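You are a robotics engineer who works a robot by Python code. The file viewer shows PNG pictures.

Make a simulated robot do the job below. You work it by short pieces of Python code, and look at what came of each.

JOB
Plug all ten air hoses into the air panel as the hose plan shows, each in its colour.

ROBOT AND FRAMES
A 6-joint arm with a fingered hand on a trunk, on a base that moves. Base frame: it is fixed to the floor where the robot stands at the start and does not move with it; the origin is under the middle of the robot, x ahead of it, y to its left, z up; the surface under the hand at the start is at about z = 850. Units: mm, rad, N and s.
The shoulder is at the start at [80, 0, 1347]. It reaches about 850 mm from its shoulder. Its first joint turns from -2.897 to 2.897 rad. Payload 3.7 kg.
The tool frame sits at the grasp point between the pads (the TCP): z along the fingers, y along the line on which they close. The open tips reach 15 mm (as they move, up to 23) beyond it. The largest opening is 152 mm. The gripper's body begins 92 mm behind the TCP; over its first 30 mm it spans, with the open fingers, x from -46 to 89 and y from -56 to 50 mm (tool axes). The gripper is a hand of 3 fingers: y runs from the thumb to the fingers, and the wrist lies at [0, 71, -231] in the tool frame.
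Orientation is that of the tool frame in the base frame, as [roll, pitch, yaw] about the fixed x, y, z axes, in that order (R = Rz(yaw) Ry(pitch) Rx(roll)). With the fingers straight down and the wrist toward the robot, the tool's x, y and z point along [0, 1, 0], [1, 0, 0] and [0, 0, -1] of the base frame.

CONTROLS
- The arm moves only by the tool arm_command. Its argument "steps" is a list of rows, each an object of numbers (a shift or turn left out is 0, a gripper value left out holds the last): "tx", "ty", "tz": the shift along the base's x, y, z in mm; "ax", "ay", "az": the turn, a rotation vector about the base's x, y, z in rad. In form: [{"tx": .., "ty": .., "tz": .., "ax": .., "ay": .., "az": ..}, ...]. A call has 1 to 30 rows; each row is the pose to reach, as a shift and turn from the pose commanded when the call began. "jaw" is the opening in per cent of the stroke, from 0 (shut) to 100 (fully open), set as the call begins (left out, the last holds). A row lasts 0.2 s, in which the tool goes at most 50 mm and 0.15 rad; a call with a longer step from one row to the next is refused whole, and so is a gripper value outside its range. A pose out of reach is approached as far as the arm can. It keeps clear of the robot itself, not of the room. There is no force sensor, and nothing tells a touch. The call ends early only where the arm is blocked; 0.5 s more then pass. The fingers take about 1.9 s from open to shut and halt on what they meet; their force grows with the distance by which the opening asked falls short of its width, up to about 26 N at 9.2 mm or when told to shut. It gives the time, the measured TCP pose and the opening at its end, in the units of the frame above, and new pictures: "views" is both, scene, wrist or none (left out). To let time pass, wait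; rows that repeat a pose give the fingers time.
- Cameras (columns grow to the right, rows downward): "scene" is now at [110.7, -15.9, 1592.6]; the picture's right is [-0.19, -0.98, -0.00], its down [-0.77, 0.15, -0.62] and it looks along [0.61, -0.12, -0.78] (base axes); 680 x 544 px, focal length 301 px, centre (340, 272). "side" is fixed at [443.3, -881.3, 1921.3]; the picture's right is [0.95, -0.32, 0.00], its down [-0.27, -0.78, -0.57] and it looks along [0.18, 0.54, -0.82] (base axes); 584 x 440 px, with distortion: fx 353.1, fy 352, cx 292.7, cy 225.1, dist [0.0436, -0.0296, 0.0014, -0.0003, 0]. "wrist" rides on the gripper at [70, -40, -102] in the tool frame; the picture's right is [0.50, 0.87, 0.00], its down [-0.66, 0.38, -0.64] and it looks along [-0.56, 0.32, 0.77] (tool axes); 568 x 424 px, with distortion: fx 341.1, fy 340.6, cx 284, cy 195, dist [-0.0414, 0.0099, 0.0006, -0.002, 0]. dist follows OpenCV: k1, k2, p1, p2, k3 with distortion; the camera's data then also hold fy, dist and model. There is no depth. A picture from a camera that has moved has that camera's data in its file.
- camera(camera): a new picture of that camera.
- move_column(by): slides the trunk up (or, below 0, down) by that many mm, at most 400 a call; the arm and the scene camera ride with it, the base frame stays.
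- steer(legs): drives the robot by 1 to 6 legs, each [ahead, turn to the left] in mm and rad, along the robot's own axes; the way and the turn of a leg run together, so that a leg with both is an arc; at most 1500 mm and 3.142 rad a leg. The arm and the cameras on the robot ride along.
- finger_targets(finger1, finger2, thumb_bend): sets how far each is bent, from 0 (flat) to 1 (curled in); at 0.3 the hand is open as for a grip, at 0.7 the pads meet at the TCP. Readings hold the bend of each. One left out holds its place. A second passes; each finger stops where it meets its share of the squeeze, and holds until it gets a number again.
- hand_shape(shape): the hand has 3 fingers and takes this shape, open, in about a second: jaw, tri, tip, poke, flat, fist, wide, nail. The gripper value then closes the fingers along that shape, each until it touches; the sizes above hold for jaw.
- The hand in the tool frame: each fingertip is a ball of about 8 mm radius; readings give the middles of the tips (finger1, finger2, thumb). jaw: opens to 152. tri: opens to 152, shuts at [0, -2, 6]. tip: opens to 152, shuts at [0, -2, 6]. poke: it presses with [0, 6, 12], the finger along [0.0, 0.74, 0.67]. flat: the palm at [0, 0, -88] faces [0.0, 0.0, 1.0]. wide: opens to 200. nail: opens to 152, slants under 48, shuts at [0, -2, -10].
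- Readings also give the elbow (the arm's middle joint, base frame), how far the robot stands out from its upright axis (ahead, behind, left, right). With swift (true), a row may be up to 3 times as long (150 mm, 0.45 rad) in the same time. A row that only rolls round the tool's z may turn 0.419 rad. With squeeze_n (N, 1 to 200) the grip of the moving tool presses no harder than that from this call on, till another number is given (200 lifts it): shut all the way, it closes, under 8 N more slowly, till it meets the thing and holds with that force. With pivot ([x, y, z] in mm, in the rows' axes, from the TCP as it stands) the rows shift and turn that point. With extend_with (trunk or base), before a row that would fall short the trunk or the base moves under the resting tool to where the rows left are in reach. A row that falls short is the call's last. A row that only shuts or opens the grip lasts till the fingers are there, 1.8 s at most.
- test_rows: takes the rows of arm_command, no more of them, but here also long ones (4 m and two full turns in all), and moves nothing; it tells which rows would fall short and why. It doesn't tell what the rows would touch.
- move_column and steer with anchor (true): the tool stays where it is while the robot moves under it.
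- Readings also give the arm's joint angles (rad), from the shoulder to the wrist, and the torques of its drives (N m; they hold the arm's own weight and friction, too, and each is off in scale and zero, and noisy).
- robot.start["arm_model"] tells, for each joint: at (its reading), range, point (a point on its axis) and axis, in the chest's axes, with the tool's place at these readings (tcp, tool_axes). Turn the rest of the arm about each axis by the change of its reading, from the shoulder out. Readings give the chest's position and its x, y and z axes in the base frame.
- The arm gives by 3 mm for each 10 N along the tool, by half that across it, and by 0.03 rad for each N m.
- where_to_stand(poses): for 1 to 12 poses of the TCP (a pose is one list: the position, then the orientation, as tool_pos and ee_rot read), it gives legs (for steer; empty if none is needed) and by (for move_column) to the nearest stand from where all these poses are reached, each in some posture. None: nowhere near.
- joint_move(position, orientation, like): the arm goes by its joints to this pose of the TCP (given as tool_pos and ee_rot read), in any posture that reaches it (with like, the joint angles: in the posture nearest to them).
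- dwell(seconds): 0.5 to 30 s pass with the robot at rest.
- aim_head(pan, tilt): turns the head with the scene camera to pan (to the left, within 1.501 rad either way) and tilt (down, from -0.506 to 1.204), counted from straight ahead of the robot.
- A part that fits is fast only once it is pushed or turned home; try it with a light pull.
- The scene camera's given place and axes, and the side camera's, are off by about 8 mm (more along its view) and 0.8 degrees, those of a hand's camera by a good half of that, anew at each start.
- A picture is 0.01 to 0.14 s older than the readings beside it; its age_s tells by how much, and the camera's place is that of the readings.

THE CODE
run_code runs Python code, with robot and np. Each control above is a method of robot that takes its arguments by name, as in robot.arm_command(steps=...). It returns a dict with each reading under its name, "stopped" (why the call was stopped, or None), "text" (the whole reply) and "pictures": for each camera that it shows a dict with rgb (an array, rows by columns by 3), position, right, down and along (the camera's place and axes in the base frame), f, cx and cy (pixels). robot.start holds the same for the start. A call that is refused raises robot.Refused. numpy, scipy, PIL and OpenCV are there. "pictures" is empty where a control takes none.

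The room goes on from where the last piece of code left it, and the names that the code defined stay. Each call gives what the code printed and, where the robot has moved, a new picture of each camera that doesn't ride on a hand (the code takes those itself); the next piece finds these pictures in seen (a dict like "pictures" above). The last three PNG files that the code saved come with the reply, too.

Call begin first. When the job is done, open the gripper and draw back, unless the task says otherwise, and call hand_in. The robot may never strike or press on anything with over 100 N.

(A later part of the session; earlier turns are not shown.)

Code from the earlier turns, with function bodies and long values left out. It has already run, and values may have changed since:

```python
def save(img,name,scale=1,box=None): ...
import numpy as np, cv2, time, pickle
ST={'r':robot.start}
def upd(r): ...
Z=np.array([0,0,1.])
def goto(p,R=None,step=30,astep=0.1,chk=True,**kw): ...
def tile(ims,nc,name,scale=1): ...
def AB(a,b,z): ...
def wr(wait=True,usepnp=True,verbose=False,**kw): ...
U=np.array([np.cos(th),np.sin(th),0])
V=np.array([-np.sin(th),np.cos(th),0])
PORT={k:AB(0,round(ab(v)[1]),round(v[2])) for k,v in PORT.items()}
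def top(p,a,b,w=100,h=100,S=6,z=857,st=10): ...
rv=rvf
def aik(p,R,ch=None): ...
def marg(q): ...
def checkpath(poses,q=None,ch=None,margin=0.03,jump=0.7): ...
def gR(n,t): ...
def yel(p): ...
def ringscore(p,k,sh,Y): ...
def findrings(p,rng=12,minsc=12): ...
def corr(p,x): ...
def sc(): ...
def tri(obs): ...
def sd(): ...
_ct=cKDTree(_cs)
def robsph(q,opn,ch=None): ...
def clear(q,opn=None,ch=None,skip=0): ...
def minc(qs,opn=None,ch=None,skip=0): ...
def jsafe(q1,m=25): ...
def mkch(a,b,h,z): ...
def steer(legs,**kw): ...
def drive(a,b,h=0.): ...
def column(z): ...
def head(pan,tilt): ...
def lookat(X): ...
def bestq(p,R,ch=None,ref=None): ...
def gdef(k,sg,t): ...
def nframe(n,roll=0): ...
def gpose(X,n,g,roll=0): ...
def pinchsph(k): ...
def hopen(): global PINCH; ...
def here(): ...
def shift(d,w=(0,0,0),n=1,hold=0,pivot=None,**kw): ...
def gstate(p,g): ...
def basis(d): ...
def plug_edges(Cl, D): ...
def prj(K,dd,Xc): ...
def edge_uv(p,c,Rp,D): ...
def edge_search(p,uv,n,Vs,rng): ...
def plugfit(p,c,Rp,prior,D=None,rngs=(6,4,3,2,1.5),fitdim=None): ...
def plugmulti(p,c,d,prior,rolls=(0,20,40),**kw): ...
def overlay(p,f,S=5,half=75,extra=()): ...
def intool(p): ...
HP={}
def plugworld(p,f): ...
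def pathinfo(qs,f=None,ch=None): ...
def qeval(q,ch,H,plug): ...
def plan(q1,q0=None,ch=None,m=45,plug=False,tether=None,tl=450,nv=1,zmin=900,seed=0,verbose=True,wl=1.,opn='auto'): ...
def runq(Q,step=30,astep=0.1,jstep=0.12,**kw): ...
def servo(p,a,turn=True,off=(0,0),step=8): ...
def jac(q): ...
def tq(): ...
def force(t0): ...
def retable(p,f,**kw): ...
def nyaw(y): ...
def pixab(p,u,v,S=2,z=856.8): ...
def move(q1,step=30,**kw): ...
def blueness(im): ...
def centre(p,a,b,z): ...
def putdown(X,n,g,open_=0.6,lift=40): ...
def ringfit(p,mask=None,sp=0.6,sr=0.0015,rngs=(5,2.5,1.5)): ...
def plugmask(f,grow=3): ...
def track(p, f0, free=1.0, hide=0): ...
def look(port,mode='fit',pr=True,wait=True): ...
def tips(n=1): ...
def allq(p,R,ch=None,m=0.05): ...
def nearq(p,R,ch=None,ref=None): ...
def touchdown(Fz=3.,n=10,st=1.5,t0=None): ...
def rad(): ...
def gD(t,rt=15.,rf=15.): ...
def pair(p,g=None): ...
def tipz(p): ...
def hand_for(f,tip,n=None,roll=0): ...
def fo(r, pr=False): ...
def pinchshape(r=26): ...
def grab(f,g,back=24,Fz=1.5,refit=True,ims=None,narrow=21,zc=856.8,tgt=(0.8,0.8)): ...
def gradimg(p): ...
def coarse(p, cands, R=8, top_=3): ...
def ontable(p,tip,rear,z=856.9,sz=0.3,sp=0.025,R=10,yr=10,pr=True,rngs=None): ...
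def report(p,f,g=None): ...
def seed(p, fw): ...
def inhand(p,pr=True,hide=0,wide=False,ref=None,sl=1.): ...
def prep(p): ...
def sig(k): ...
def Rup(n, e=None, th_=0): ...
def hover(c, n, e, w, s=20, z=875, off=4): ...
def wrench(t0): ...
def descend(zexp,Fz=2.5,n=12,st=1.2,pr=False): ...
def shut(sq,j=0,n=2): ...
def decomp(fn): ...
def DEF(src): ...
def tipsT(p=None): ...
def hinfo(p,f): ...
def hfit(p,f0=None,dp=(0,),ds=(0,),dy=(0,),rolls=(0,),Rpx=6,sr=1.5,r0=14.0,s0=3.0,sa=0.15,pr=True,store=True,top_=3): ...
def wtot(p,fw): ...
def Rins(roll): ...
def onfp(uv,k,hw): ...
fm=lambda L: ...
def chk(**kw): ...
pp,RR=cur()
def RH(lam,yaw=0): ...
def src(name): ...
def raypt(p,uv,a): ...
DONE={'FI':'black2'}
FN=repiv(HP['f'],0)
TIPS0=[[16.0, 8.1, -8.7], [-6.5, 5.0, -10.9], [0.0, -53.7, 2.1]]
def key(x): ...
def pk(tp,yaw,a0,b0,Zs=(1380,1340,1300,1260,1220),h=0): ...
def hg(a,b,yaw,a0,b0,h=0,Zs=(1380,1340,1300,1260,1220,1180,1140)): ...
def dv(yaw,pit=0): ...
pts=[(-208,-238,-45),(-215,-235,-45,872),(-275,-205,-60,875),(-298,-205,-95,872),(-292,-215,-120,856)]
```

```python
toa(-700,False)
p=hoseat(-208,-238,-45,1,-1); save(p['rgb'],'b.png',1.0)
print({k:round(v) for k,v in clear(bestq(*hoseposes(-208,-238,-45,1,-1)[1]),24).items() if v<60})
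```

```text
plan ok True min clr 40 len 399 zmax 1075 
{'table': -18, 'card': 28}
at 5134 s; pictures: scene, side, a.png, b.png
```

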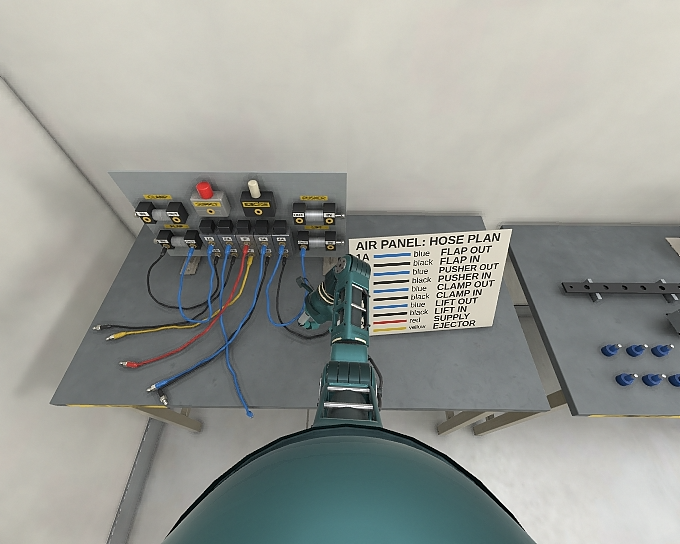

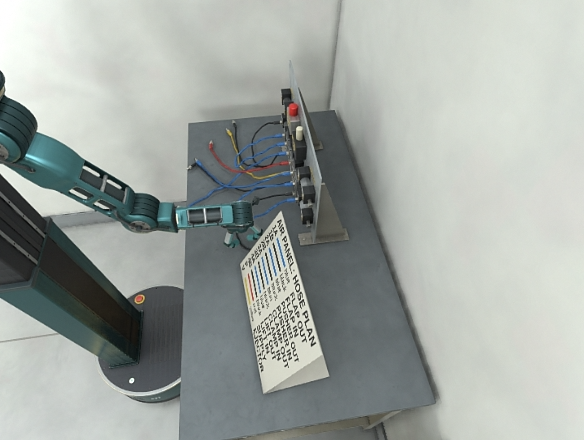

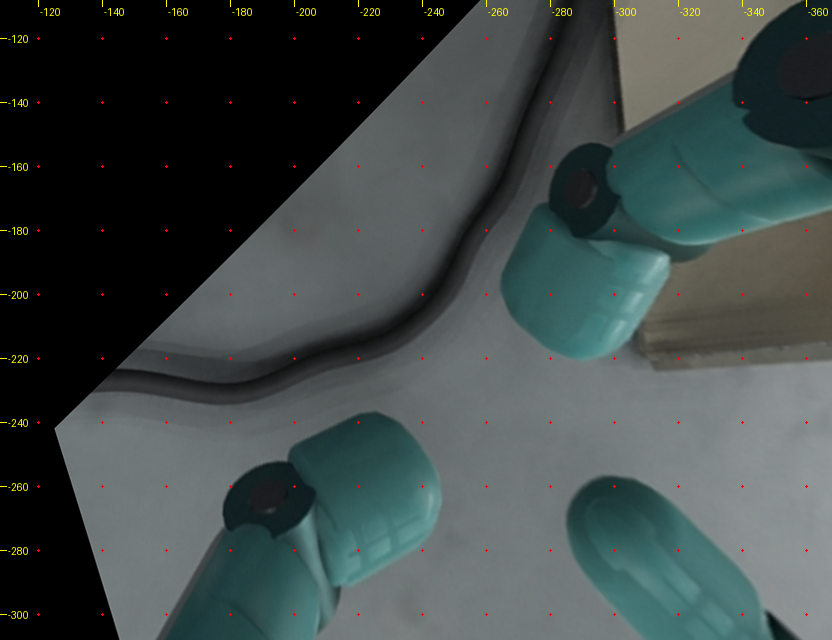

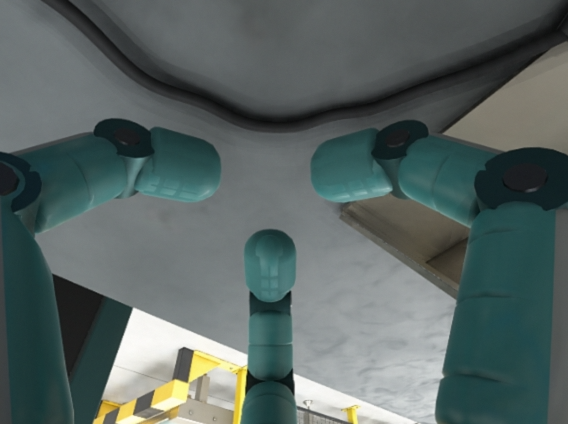

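```python
hosegrab(-208,-236,-48,zt=848.5)
assert ST['r']['opening']>=2.0
hosepath([(-215,-232,-48,872),(-275,-195,-55,875),(-303,-185,-85,875),(-300,-200,-115,868)])
p=wr(usepnp=False); save(p['rgb'],'b.png',1.0)
p=sd(); save(top(p,-280,-280,460,320,2.2,z=855,st=50),'a.png',1)
```

```text
touch at cmd z 844.9 [ 0.4  0.1 -3.9]
opening 3.0 [[7.8, 5.1, -9.3], [-11.8, 6.4, -8.7], [0.0, -9.7, -8.2]]
opening 3.6
lean 0
at 5148 s; pictures: scene, side, b.png, a.png
```

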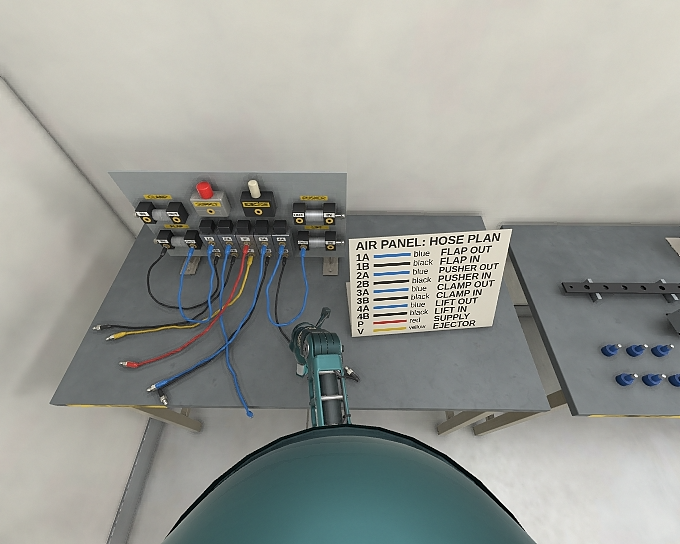

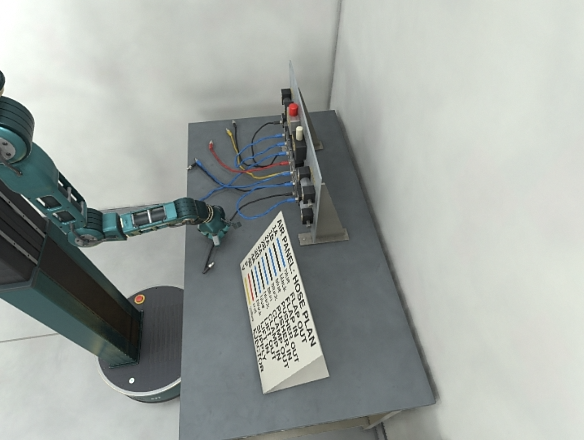

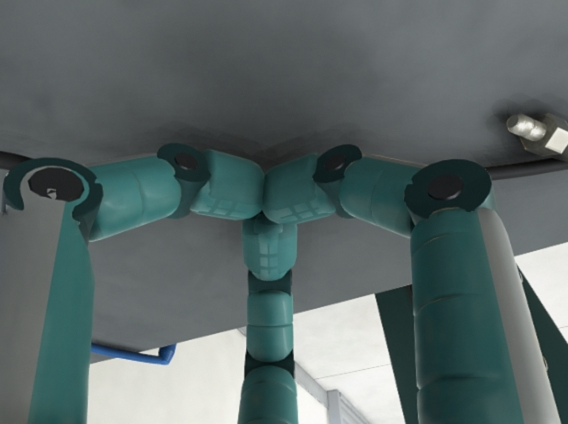

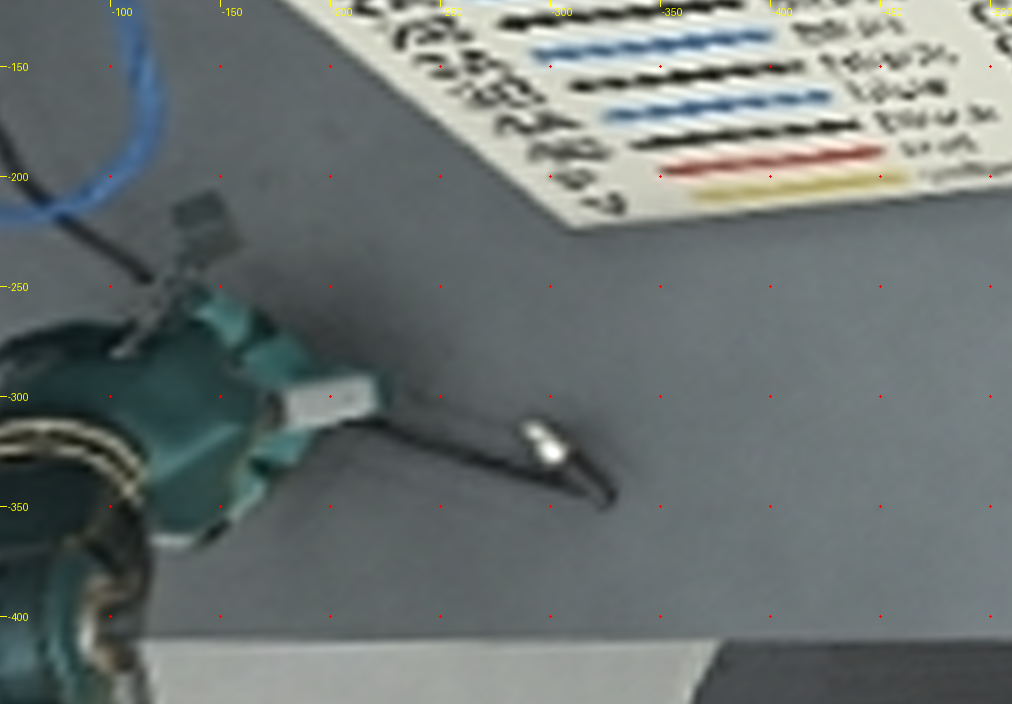

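```python
hosepath([(-295,-225,-115,920),(-285,-255,-115,975)])
upd(robot.dwell(seconds=1.5))
p=sd(); i0=p['rgb'][190:310,160:280]
hosepath([(-288,-245,-115,945),(-288,-205,-117,905),(-283,-165,-120,858)],step=9)
p=sd(); i1=p['rgb'][190:310,160:280]
tile([cv2.resize(i,None,fx=5,fy=5,interpolation=cv2.INTER_CUBIC) for i in (i0,i1)],2,'b.png',1.0)
save(top(p,-280,-280,460,320,2.2,z=855,st=50),'a.png',1)
```

```text
lean 0
lean 0
at 5158 s; pictures: scene, side, b.png, a.png
```

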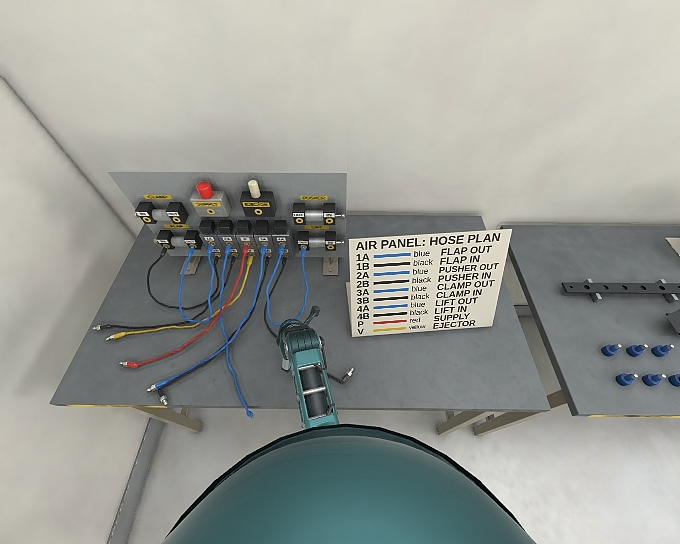

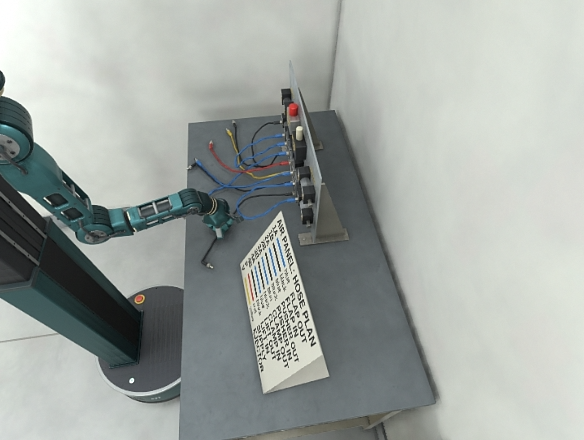

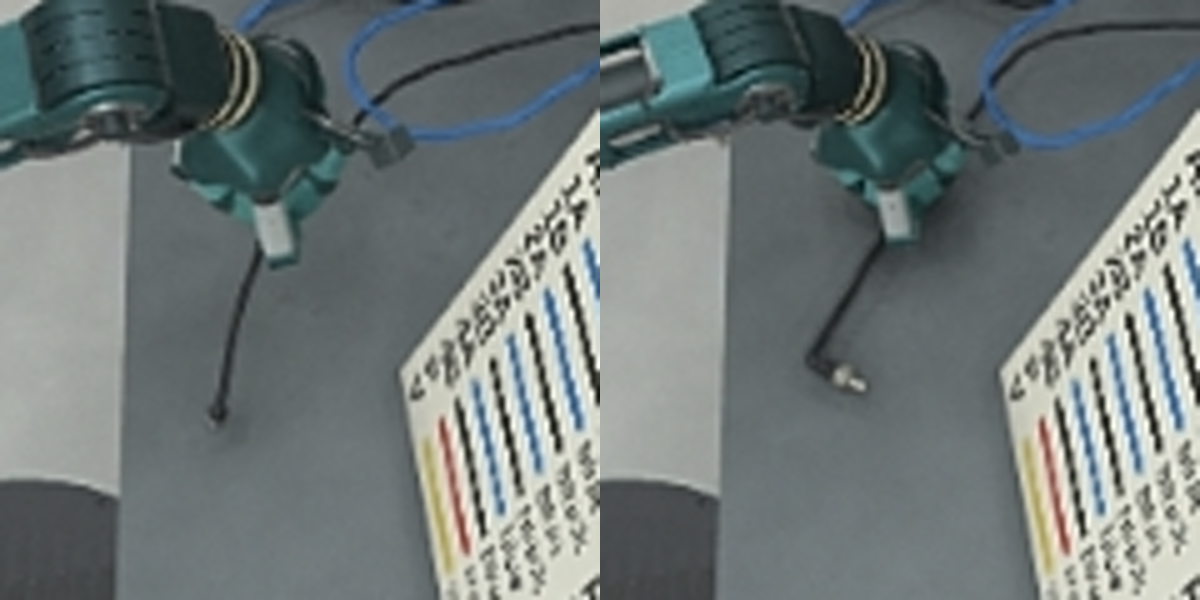

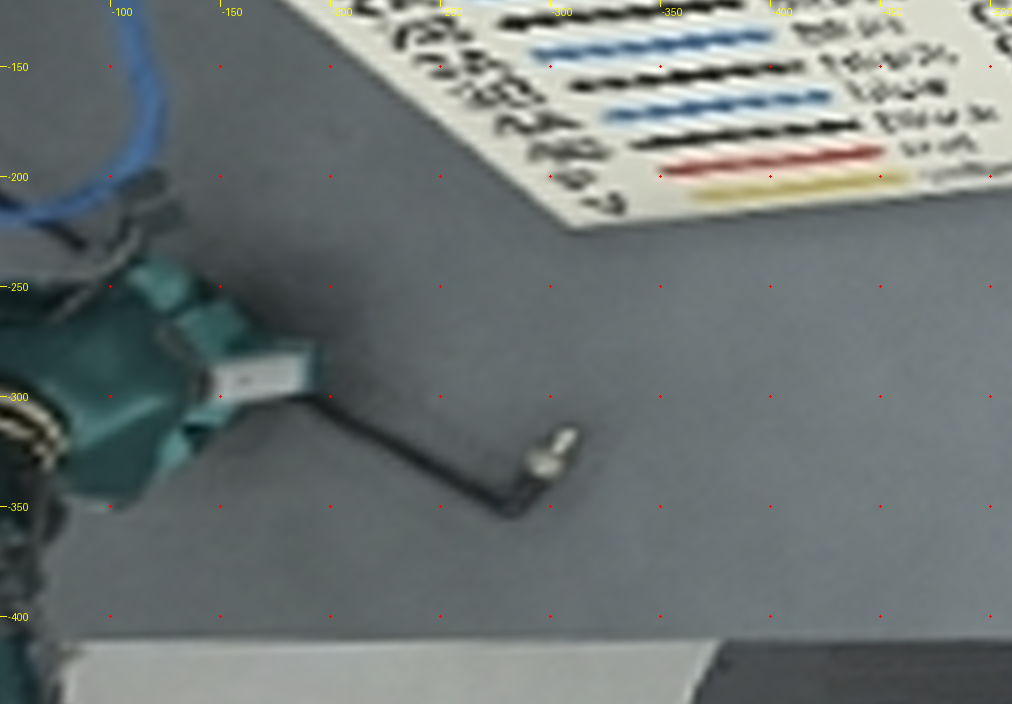

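```python
hosepath([(-290,-140,-108,860),(-288,-128,-97,860)],step=7,astep=0.04)
p=sd(); save(top(p,-280,-250,460,320,2.2,z=855,st=50),'a.png',1)
```

```text
lean 0
at 5160 s; pictures: scene, side, a.png
```

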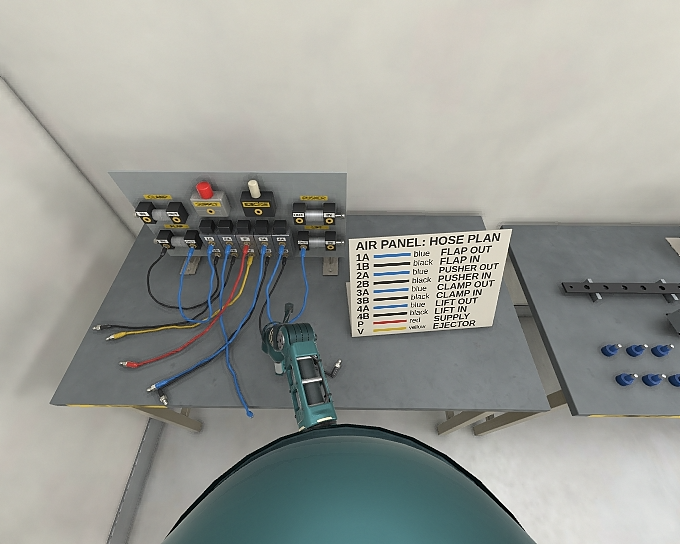

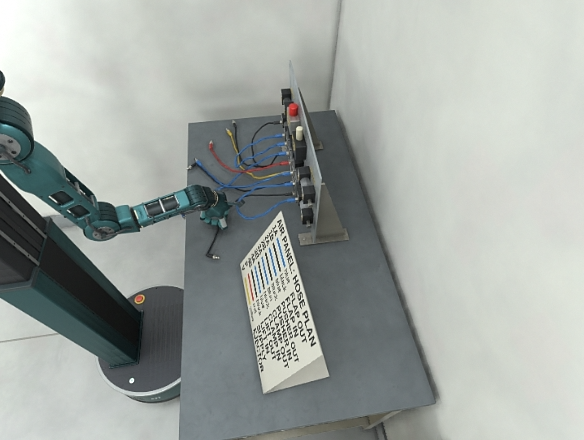

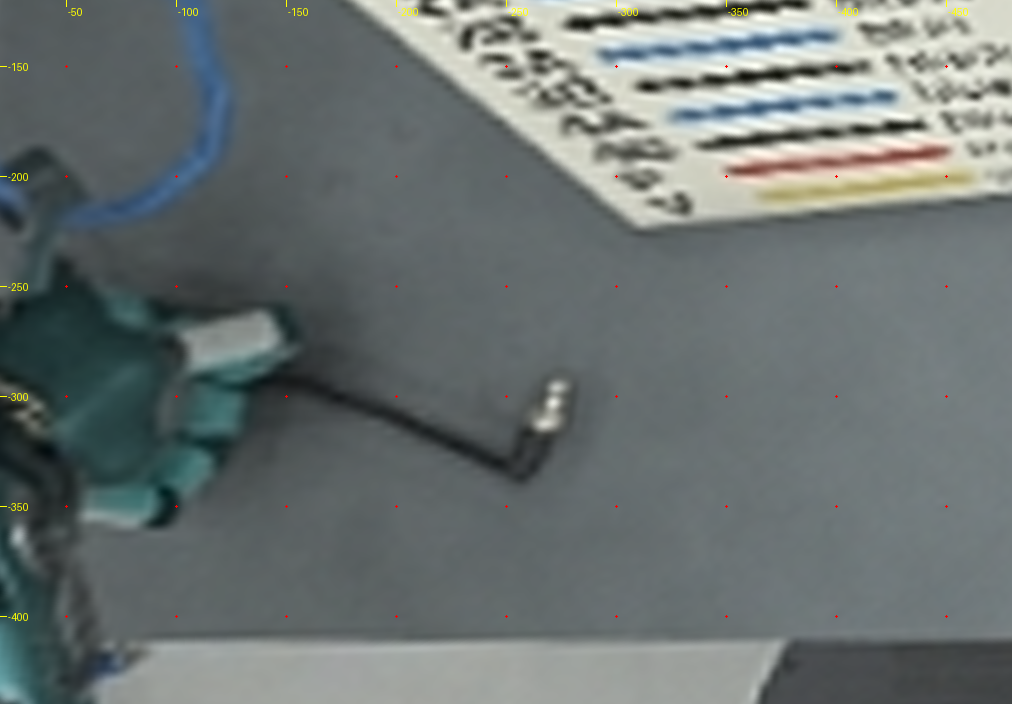

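```python
src('unfold')
hosepath([(-290,-165,-110,856)],step=8)
hosedrop(up=55)
p=sd(); save(top(p,-280,-250,460,320,2.2,z=855,st=50),'a.png',1)
```

```text
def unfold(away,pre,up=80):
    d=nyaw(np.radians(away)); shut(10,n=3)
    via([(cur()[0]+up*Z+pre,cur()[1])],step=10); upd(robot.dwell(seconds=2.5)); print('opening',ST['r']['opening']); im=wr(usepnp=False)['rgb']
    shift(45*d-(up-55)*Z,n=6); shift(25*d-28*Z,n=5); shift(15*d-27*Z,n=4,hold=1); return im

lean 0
at 5166 s; pictures: scene, side, a.png
```

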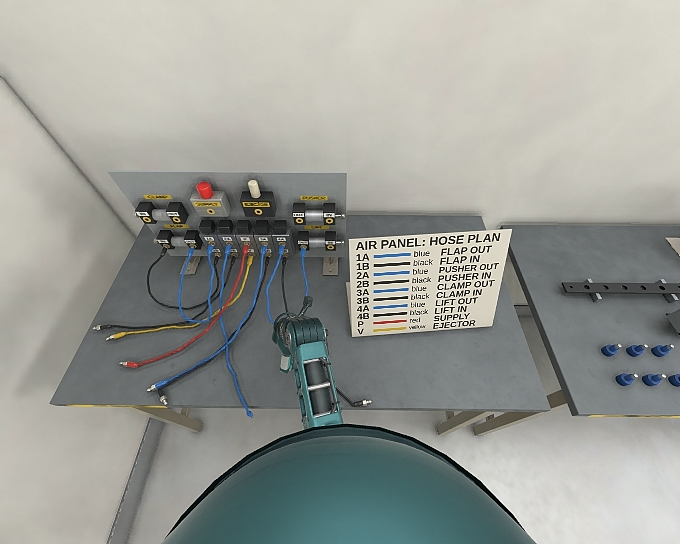

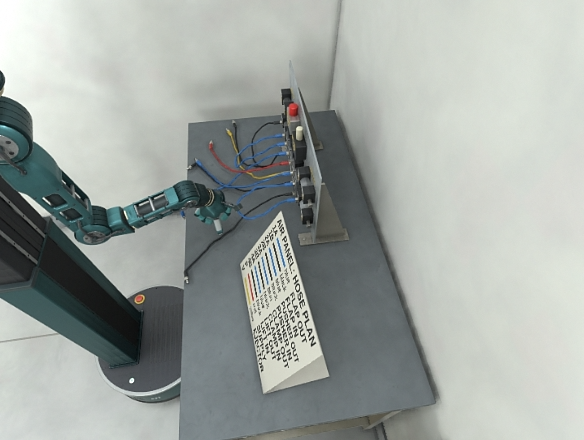

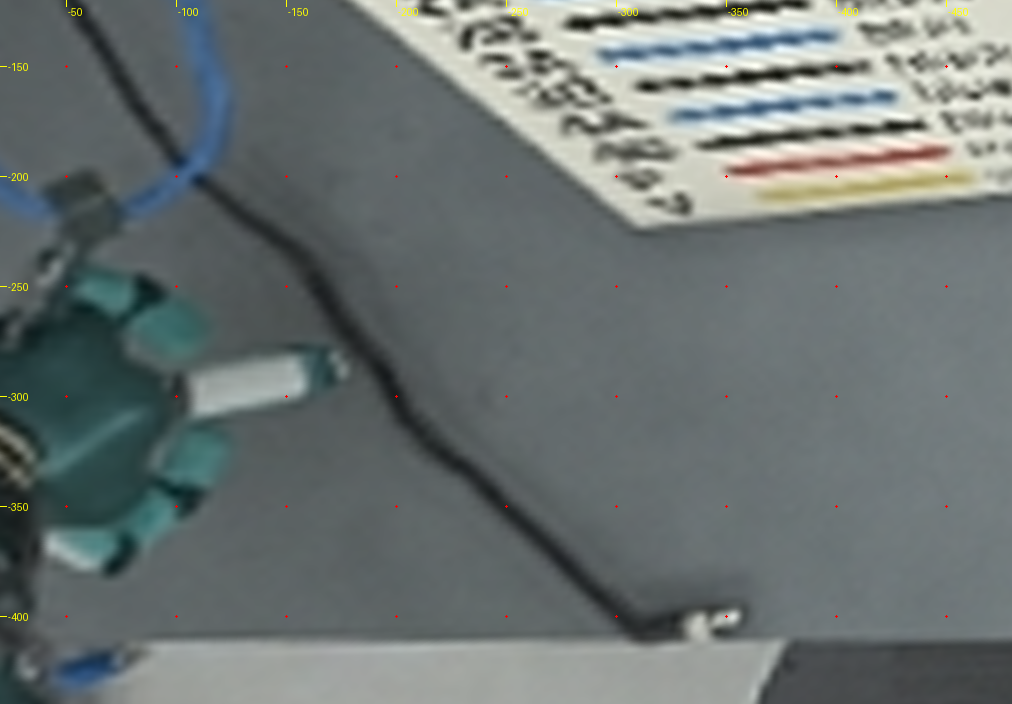

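```python
toa(-760,False)
pts=[(-378,-277,-135),(-372,-285,-135,920),(-322,-355,-120,920),(-320,-352,-118,890),(-300,-315,-118,856)]
o=hosestand(pts,As=(-760,),Zs=(1467,))
k,sg=o[0][4:]
p=hoseat(-378,-277,-135,k,sg); save(p['rgb'],'b.png',1.0)
```

```text
[(-9, -760, -286, 1467, 2, 1), (-6, -760, -286, 1467, 1, -1), (0, -760, -286, 1467, 0, 1)]
plan ok True min clr 40 len 291 zmax 970
at 5178 s; pictures: scene, side, a.png, b.png
```

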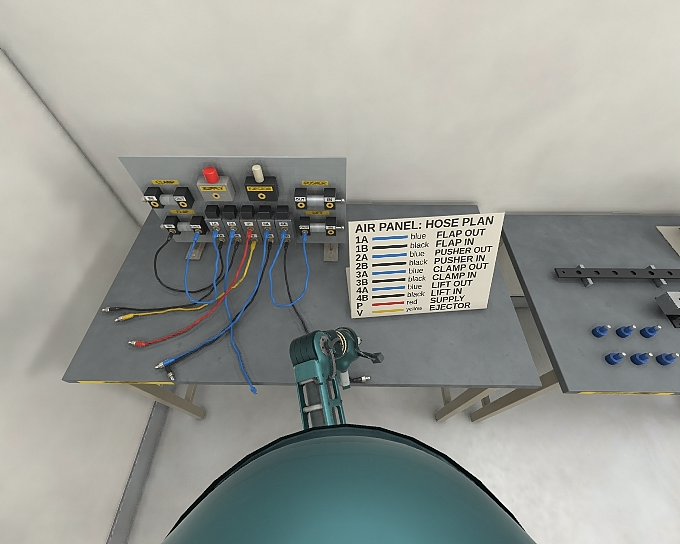

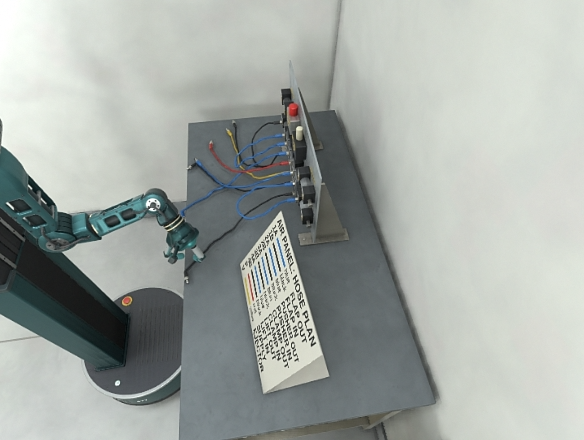

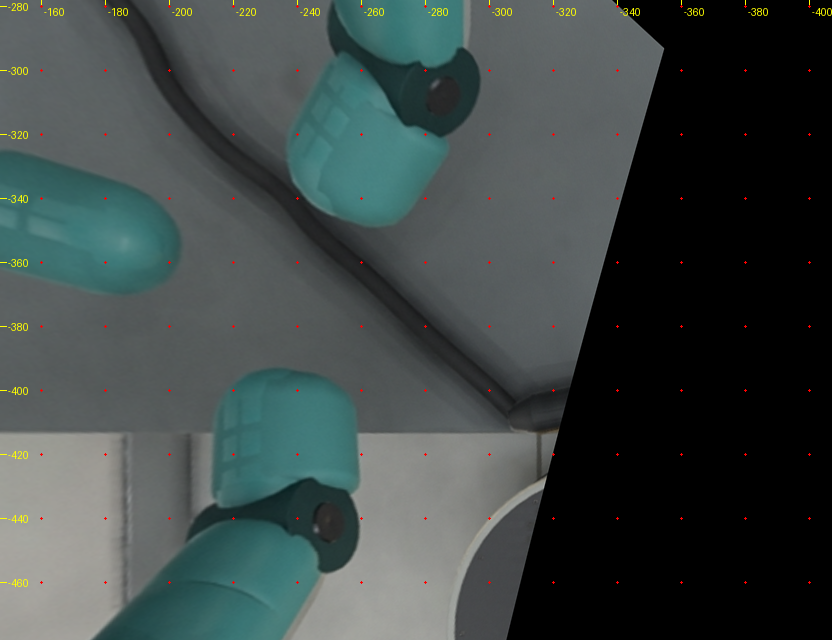

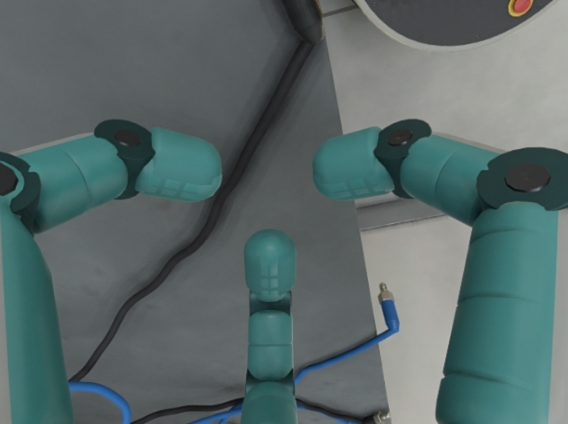

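```python
hosegrab(-375,-274,-133,zt=848.5)
assert ST['r']['opening']>=2.0
hosepath([(-370,-282,-133,925),(-326,-366,-120,925)])
upd(robot.dwell(seconds=1.5))
hosepath([(-325,-364,-119,893),(-305,-326,-118,856)],step=9)
hosedrop()
survey(b=-330,w=400,a=-310,h=240,S=2.6)
```

```text
touch at cmd z 847.3 [ 0.7 -0.  -3.7]
opening 2.7 [[10.9, 5.7, -8.2], [-10.4, 7.0, -7.8], [0.4, -12.4, -7.9]]
opening 3.7
lean 0
lean 0
at 5197 s; pictures: scene, side, s.png
```

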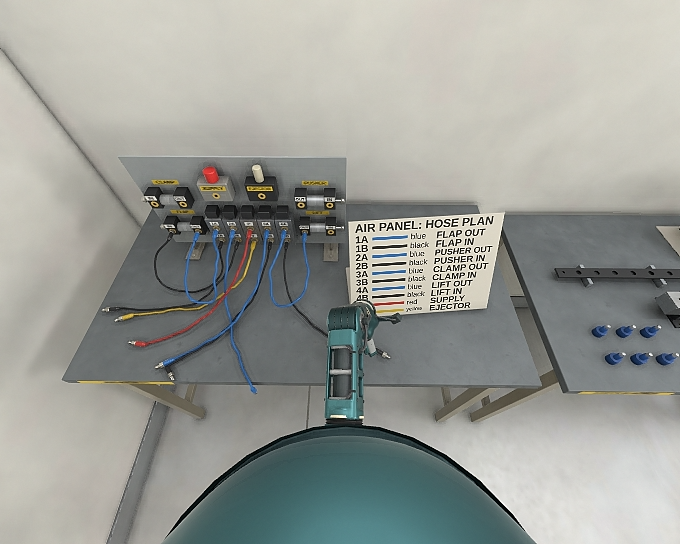

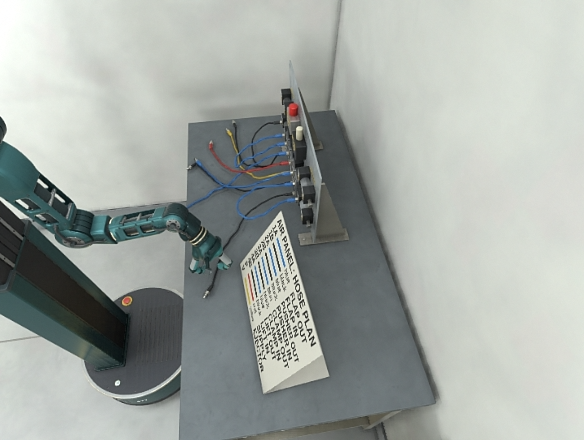

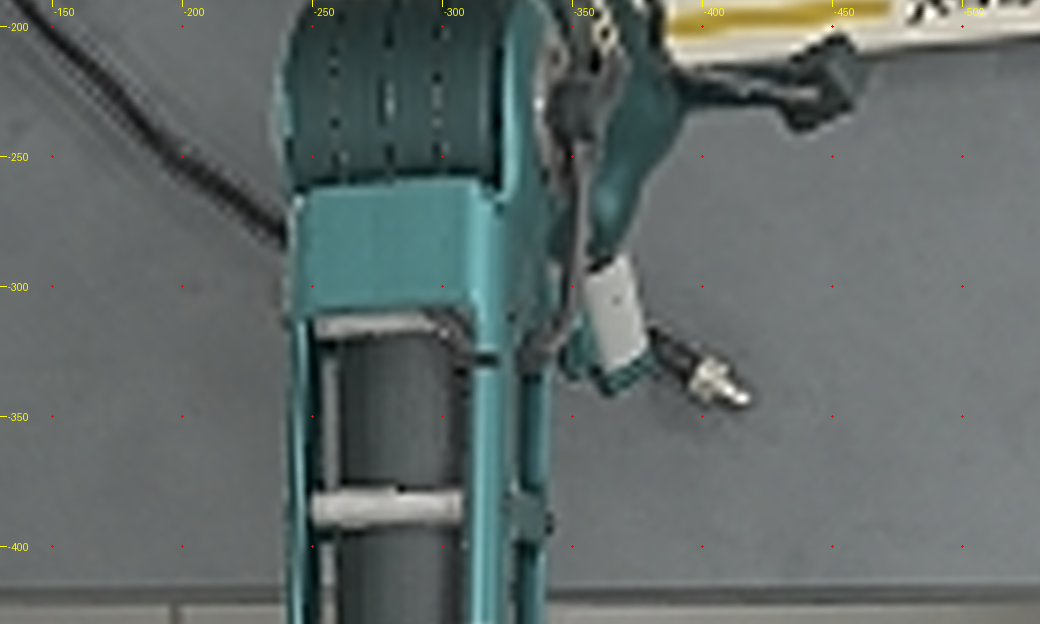

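```python
tip=(-345,-418); rear=(-320,-378)
p,fw=gohover(tip,rear,'B'); i0=p['rgb']
assert fw['score']>0.45
p,f=dopick(fw,s=24.5); HP['f']=f
T=tipsT(p); print('pinch s %.1f'%np.mean([(f['c']-T[k])@f['d'] for k in (0,1)]))
tile([i0,p['rgb']],2,'b.png',1.1)
nomclr('LI',list(DONE),rolls=(-50,-39,-25,-12,0,12,25))
for b0 in (-288,-200):
  for a0 in (-700,-660):
    ch=mkch(a0,b0,0,1467); out=[]
    for ro in (-50,-39,-25,-12,0,12):
        cs=[]
        for lam,da in ((42,-15),(60,0),(55,-50)):
            q=bestq(PORT['LI']+(da-25)*U+5*Z,rv(U*np.radians(ro))@RH(lam,2),ch)
            cs.append(-99 if q is None else clear(q,30,ch)['card'])
        out.append((ro,insmarg('LI',ro,ch),round(min(cs))))
    print(a0,b0,out)
```

```text
plan ok True min clr 37 len 242 zmax 973 
table plug c [-339.9 -407.3  856.8] yaw -123.5 pitch 2.2 score 0.63 n 67 [0.9, 0.6, 0.51, 0.56]
touch at cmd z 846.1 [ 0.2 -0.5 -2.7]
tcp z 848.2
opening 18.4 [[14.4, 8.2, -9.9], [-14.3, 7.6, -10.7], [0.4, -17.0, -10.8]]
opening 12.3 [[13.9, 7.7, -9.9], [-9.5, 5.6, -12.5], [0.3, -13.3, -12.3]]
opening 10.4 [[15.0, 8.5, -10.2], [-7.5, 5.1, -11.8], [0.4, -10.1, -12.5]]
hand: pivot 0.8 side 6.3 s 28.6 out 2.4 offw 2.1 | tips s [26.4 21.7 37.6] r [12.4 10.6  9. ] score 0.71 n 53 [0.82, 0.66, 0.53, 0.85]
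pinch s 24.0
LI ['-50: 18(LO f0.2)/6', '-39: 13(LO f0.2)/1', '-25: 7(LO f0.2)/5', '-12: 9(LO f0.2)/17', '0: 16(LO f0.2)/29', '12: 25(LO f0.1)/36', '25: 29(LO f0.1)/44']
-700 -288 [(-50, -1, -99), (-39, 0.16, 25), (-25, 0.29, 23), (-12, 0.27, 13), (0, 0.27, 2), (12, 0.29, -10)]
-660 -288 [(-50, 0.21, 22), (-39, 0.2, 25), (-25, 0.17, 23), (-12, 0.17, 13), (0, 0.17, 2), (12, 0.19, -10)]
-700 -200 [(-50, 0.16, 22), (-39, 0.3, 25), (-25, 0.32, 23), (-12, 0.29, 13), (0, 0.27, 2), (12, 0.28, -10)]
-660 -200 [(-50, 0.28, 22), (-39, 0.26, 25), (-25, 0.22, 23), (-12, 0.19, 13), (0, 0.17, 2), (12, 0.17, -10)]
at 5224 s; pictures: scene, side, b.png
```

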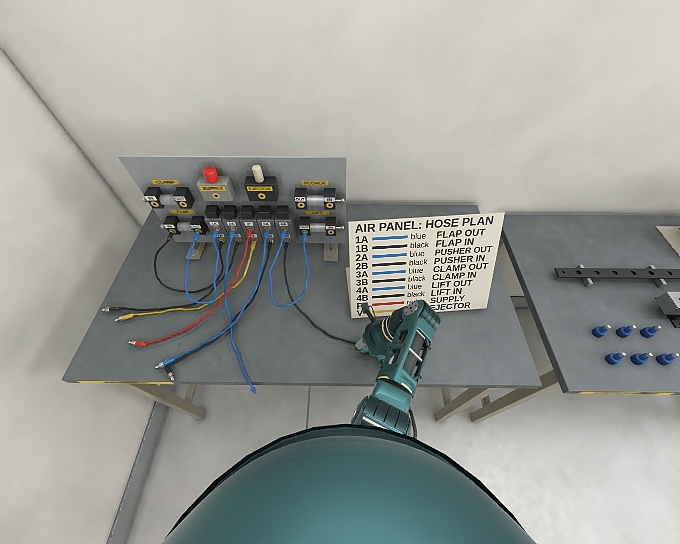

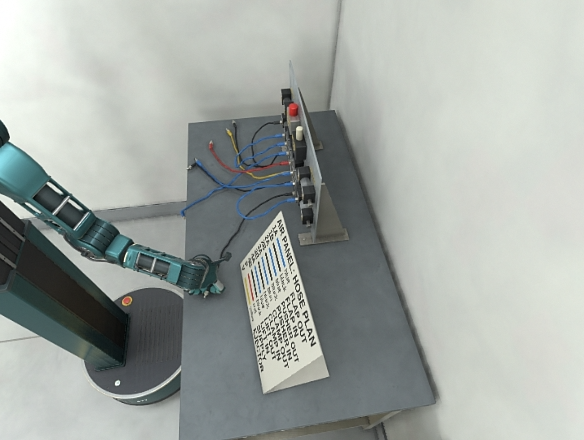

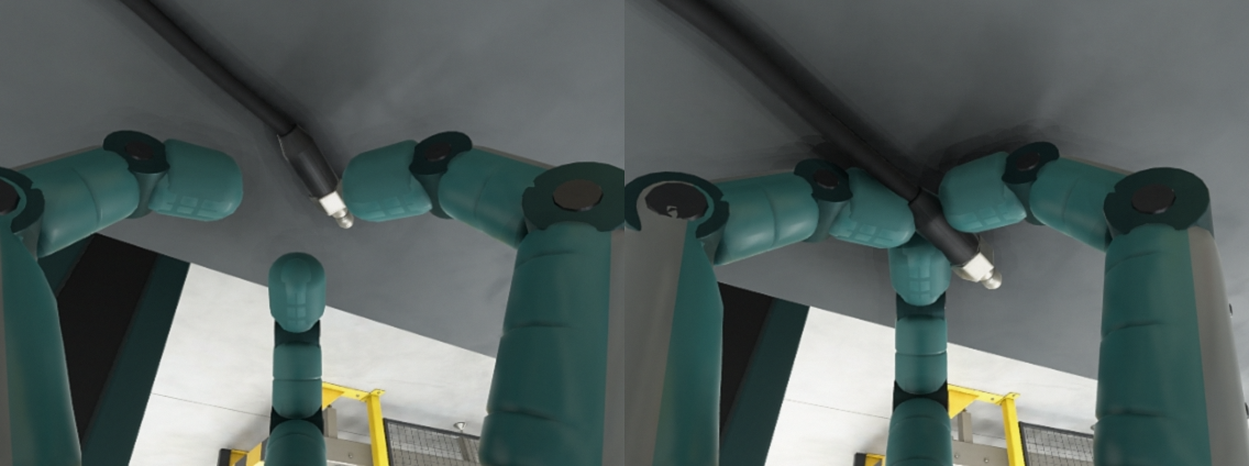

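```python
for n in ['clear','plugclr','handa']:
    print('--',n)
    try: src(n)
    except Exception: decomp(globals()[n])
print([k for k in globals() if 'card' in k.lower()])
```

```text
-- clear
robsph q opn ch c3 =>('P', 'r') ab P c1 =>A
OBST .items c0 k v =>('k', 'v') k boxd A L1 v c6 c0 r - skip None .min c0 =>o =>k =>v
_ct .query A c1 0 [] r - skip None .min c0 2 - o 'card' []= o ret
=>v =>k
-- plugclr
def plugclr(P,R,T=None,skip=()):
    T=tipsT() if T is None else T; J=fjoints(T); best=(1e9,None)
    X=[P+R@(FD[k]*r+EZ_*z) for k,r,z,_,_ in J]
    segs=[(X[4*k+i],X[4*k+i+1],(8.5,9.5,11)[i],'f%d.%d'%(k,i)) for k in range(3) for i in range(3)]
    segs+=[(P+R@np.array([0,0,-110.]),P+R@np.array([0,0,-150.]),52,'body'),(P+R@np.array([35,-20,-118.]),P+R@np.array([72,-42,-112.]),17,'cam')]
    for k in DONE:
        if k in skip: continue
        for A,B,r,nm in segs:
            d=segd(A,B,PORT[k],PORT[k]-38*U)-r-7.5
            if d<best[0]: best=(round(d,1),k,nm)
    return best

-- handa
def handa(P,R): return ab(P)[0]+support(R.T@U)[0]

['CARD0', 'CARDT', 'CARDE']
at 5224 s; pictures: none, as the robot has not moved
```

```python
DEF('''
def fingcard(P,R,T):
    J=fjoints(T); X=[P+R@(FD[k]*r+EZ_*z) for k,r,z,_,_ in J]; best=(1e9,None)
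    for k in range(3):
        for i in range(3):
            pts=np.array([ab(X[4*k+i]+(X[4*k+i+1]-X[4*k+i])*t) for t in np.linspace(0,1,5)])
            d=_ct.query(pts)[0].min()-(8.5,9.5,11)[i]-2
            if d<best[0]: best=(round(float(d)),'f%d.%d'%(k,i))
    return best
''')
P_=_ct.data; L=P_[P_[:,1]>-330]; print(len(P_),[ (a,L[np.abs(L[:,0]-a)<6][:,1].max().round(),L[np.abs(L[:,0]-a)<6][:,2].max().round()) for a in (-220,-180,-140,-100,-80,-60,-40) if (np.abs(L[:,0]-a)<6).any()])
print(TIPS0)
g=repiv(FN,60)
for ty in (-54,-70,-88):
    T=np.array(TIPS0,float); T[2]=(0,ty,4); out=[]
    for ro in (-39,-25,-18,-12,0):
        RO=rv(U*np.radians(ro)); R=RO@Rpin(FN,42,2); P=PORT['LI']+0.5*U-R@tipT(FN); R2=RO@Rpin(FN,60,3); P2=PORT['LI']+14*U-R2@tipP(g)
        out.append((ro,fingcard(P,R,T),fingcard(P-22*U,R,T),fingcard(P2,R2,T),fingcard(P2-45*U,R2,T)))
    print(ty); [print('  ',o) for o in out]
```

```text
1120 [(-220, np.float64(-309.0), np.float64(863.0)), (-180, np.float64(-307.0), np.float64(925.0)), (-140, np.float64(-303.0), np.float64(1001.0)), (-100, np.float64(-300.0), np.float64(1076.0)), (-80, np.float64(-299.0), np.float64(1101.0)), (-60, np.float64(-295.0), np.float64(1067.0)), (-40, np.float64(-292.0), np.float64(943.0))]
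[[16.0, 8.1, -8.7], [-6.5, 5.0, -10.9], [0.0, -53.7, 2.1]]
-54
   (-39, (2, 'f2.0'), (13, 'f2.2'), (-5, 'f2.0'), (6, 'f2.2'))
   (-25, (5, 'f2.0'), (12, 'f1.2'), (-1, 'f2.0'), (10, 'f1.2'))
   (-18, (9, 'f2.0'), (6, 'f1.2'), (6, 'f2.0'), (5, 'f1.2'))
   (-12, (11, 'f1.2'), (3, 'f1.2'), (6, 'f1.2'), (1, 'f1.2'))
   (0, (0, 'f1.2'), (-4, 'f1.2'), (-3, 'f1.2'), (-6, 'f1.2'))
-70
   (-39, (14, 'f2.0'), (19, 'f2.2'), (-5, 'f2.0'), (9, 'f2.2'))
   (-25, (14, 'f2.0'), (12, 'f1.2'), (-4, 'f2.0'), (10, 'f1.2'))
   (-18, (15, 'f1.2'), (6, 'f1.2'), (1, 'f2.0'), (5, 'f1.2'))
   (-12, (11, 'f1.2'), (3, 'f1.2'), (6, 'f1.2'), (1, 'f1.2'))
   (0, (0, 'f1.2'), (-4, 'f1.2'), (-3, 'f1.2'), (-6, 'f1.2'))
-88
   (-39, (29, 'f2.0'), (13, 'f2.2'), (3, 'f2.0'), (5, 'f2.2'))
   (-25, (22, 'f1.2'), (12, 'f1.2'), (3, 'f2.0'), (10, 'f1.2'))
   (-18, (15, 'f1.2'), (6, 'f1.2'), (2, 'f2.0'), (5, 'f1.2'))
   (-12, (11, 'f1.2'), (3, 'f1.2'), (6, 'f1.2'), (1, 'f1.2'))
   (0, (0, 'f1.2'), (-4, 'f1.2'), (-3, 'f1.2'), (-6, 'f1.2'))
at 5224 s; pictures: none, as the robot has not moved
```

```python
shift(12*U+12*V+22*Z,n=4)
Rp=rv(U*np.radians(-12))@RH(50,0)
w=[((-315,-335,940),dv(-115,10)),((-270,-265,1000),dv(-85,30)),((-200,-215,1020),dv(-55,40))]
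pp(w,dev=(0,15),step=12,pr=False)
toa(-700,True)
jcarry(AB(-120,-212,1015),Rp,zmin=990)
p,f=hchk(); save(p['rgb'],'b.png',1.2); zoomside()
```

```text
clr (np.float64(49.008261574073344), 'table')
track [(-202, -215, 1021), (-182, -215, 1020), (-164, -215, 1018), (-148, -214, 1017), (-133, -213, 1016), (-120, -212, 1014)] clr 56 card qm 0.18 self 138
hand: pivot 0.1 side 5.6 s 30.1 out 4.5 offw 1.3 | tips s [28.4 23.8 38. ] r [13.9 10.8 10.7] score 0.55 n 55 [0.39, 0.63, 0.47, 0.98]
at 5246 s; pictures: scene, side, b.png, z.png
```

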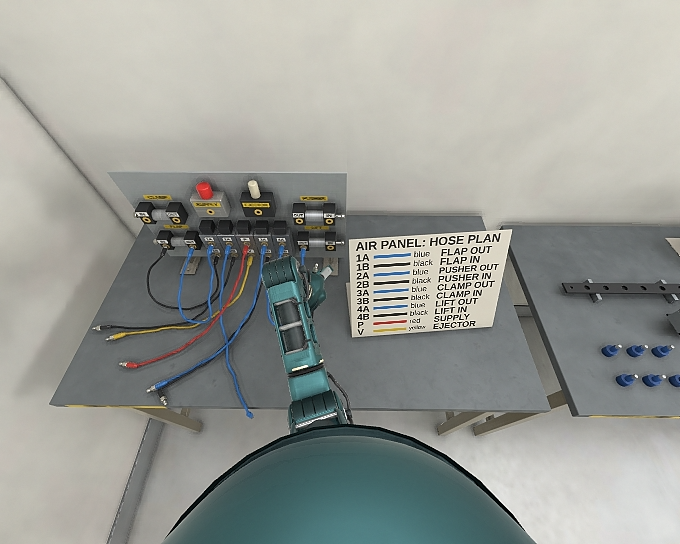

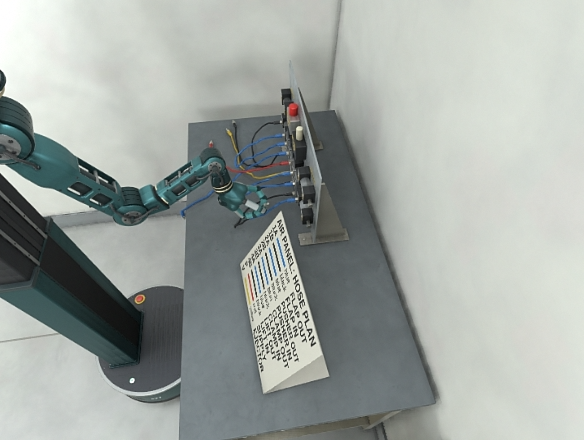

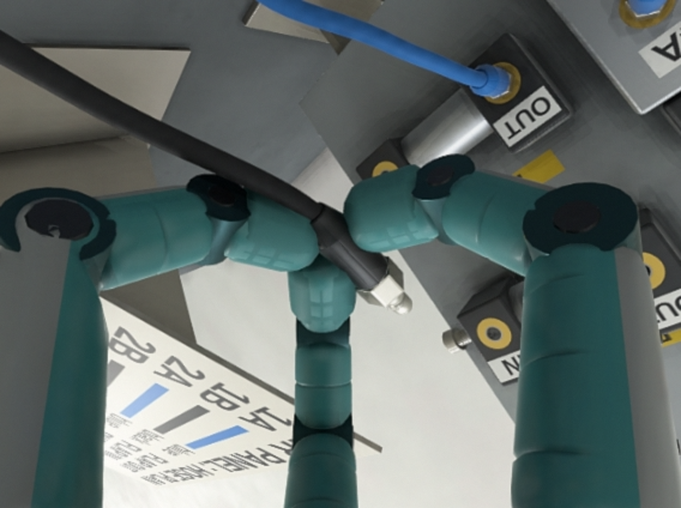

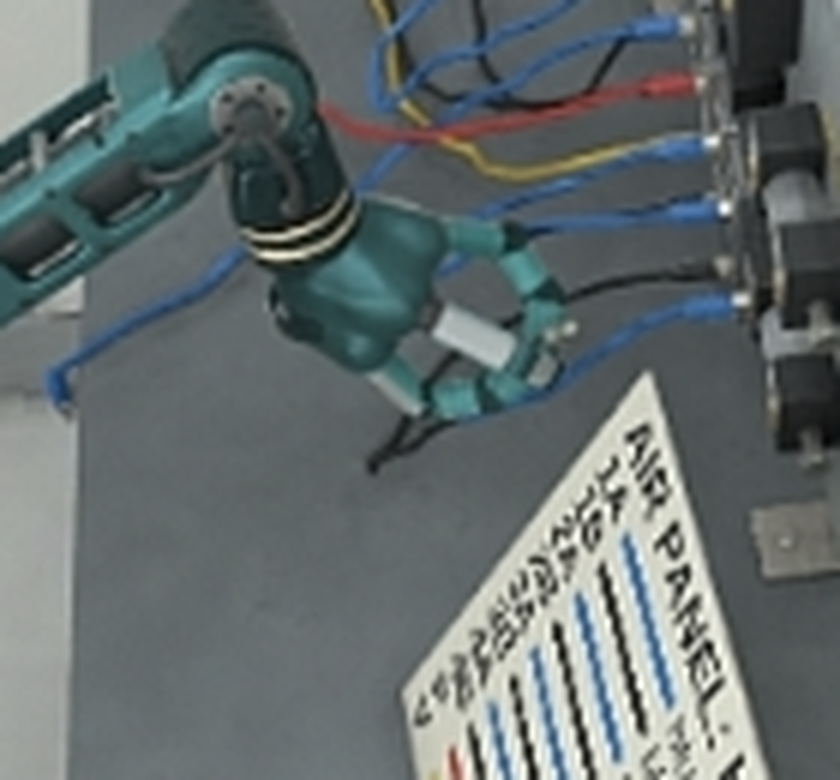

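```python
X=AB(-110,-220,1012); R=rv(U*np.radians(-28))@RH(50,-8)
r=via([(X,R)],go=False); print(r[0],minc(r[1],30))
goto(X,R,step=10,astep=0.05,hold=1)
p,f=hchk(); save(p['rgb'],'b.png',1.2); zoomside()
```

```text
True (np.float64(54.315423814451336), 'card')
hand: pivot 0.0 side 5.3 s 30.8 out 4.9 offw 1.2 | tips s [29.3 24.5 38.7] r [14.1 10.8 10.9] score 0.54 n 55 [0.44, 0.58, 0.54, 0.84]
at 5248 s; pictures: scene, side, b.png, z.png
```

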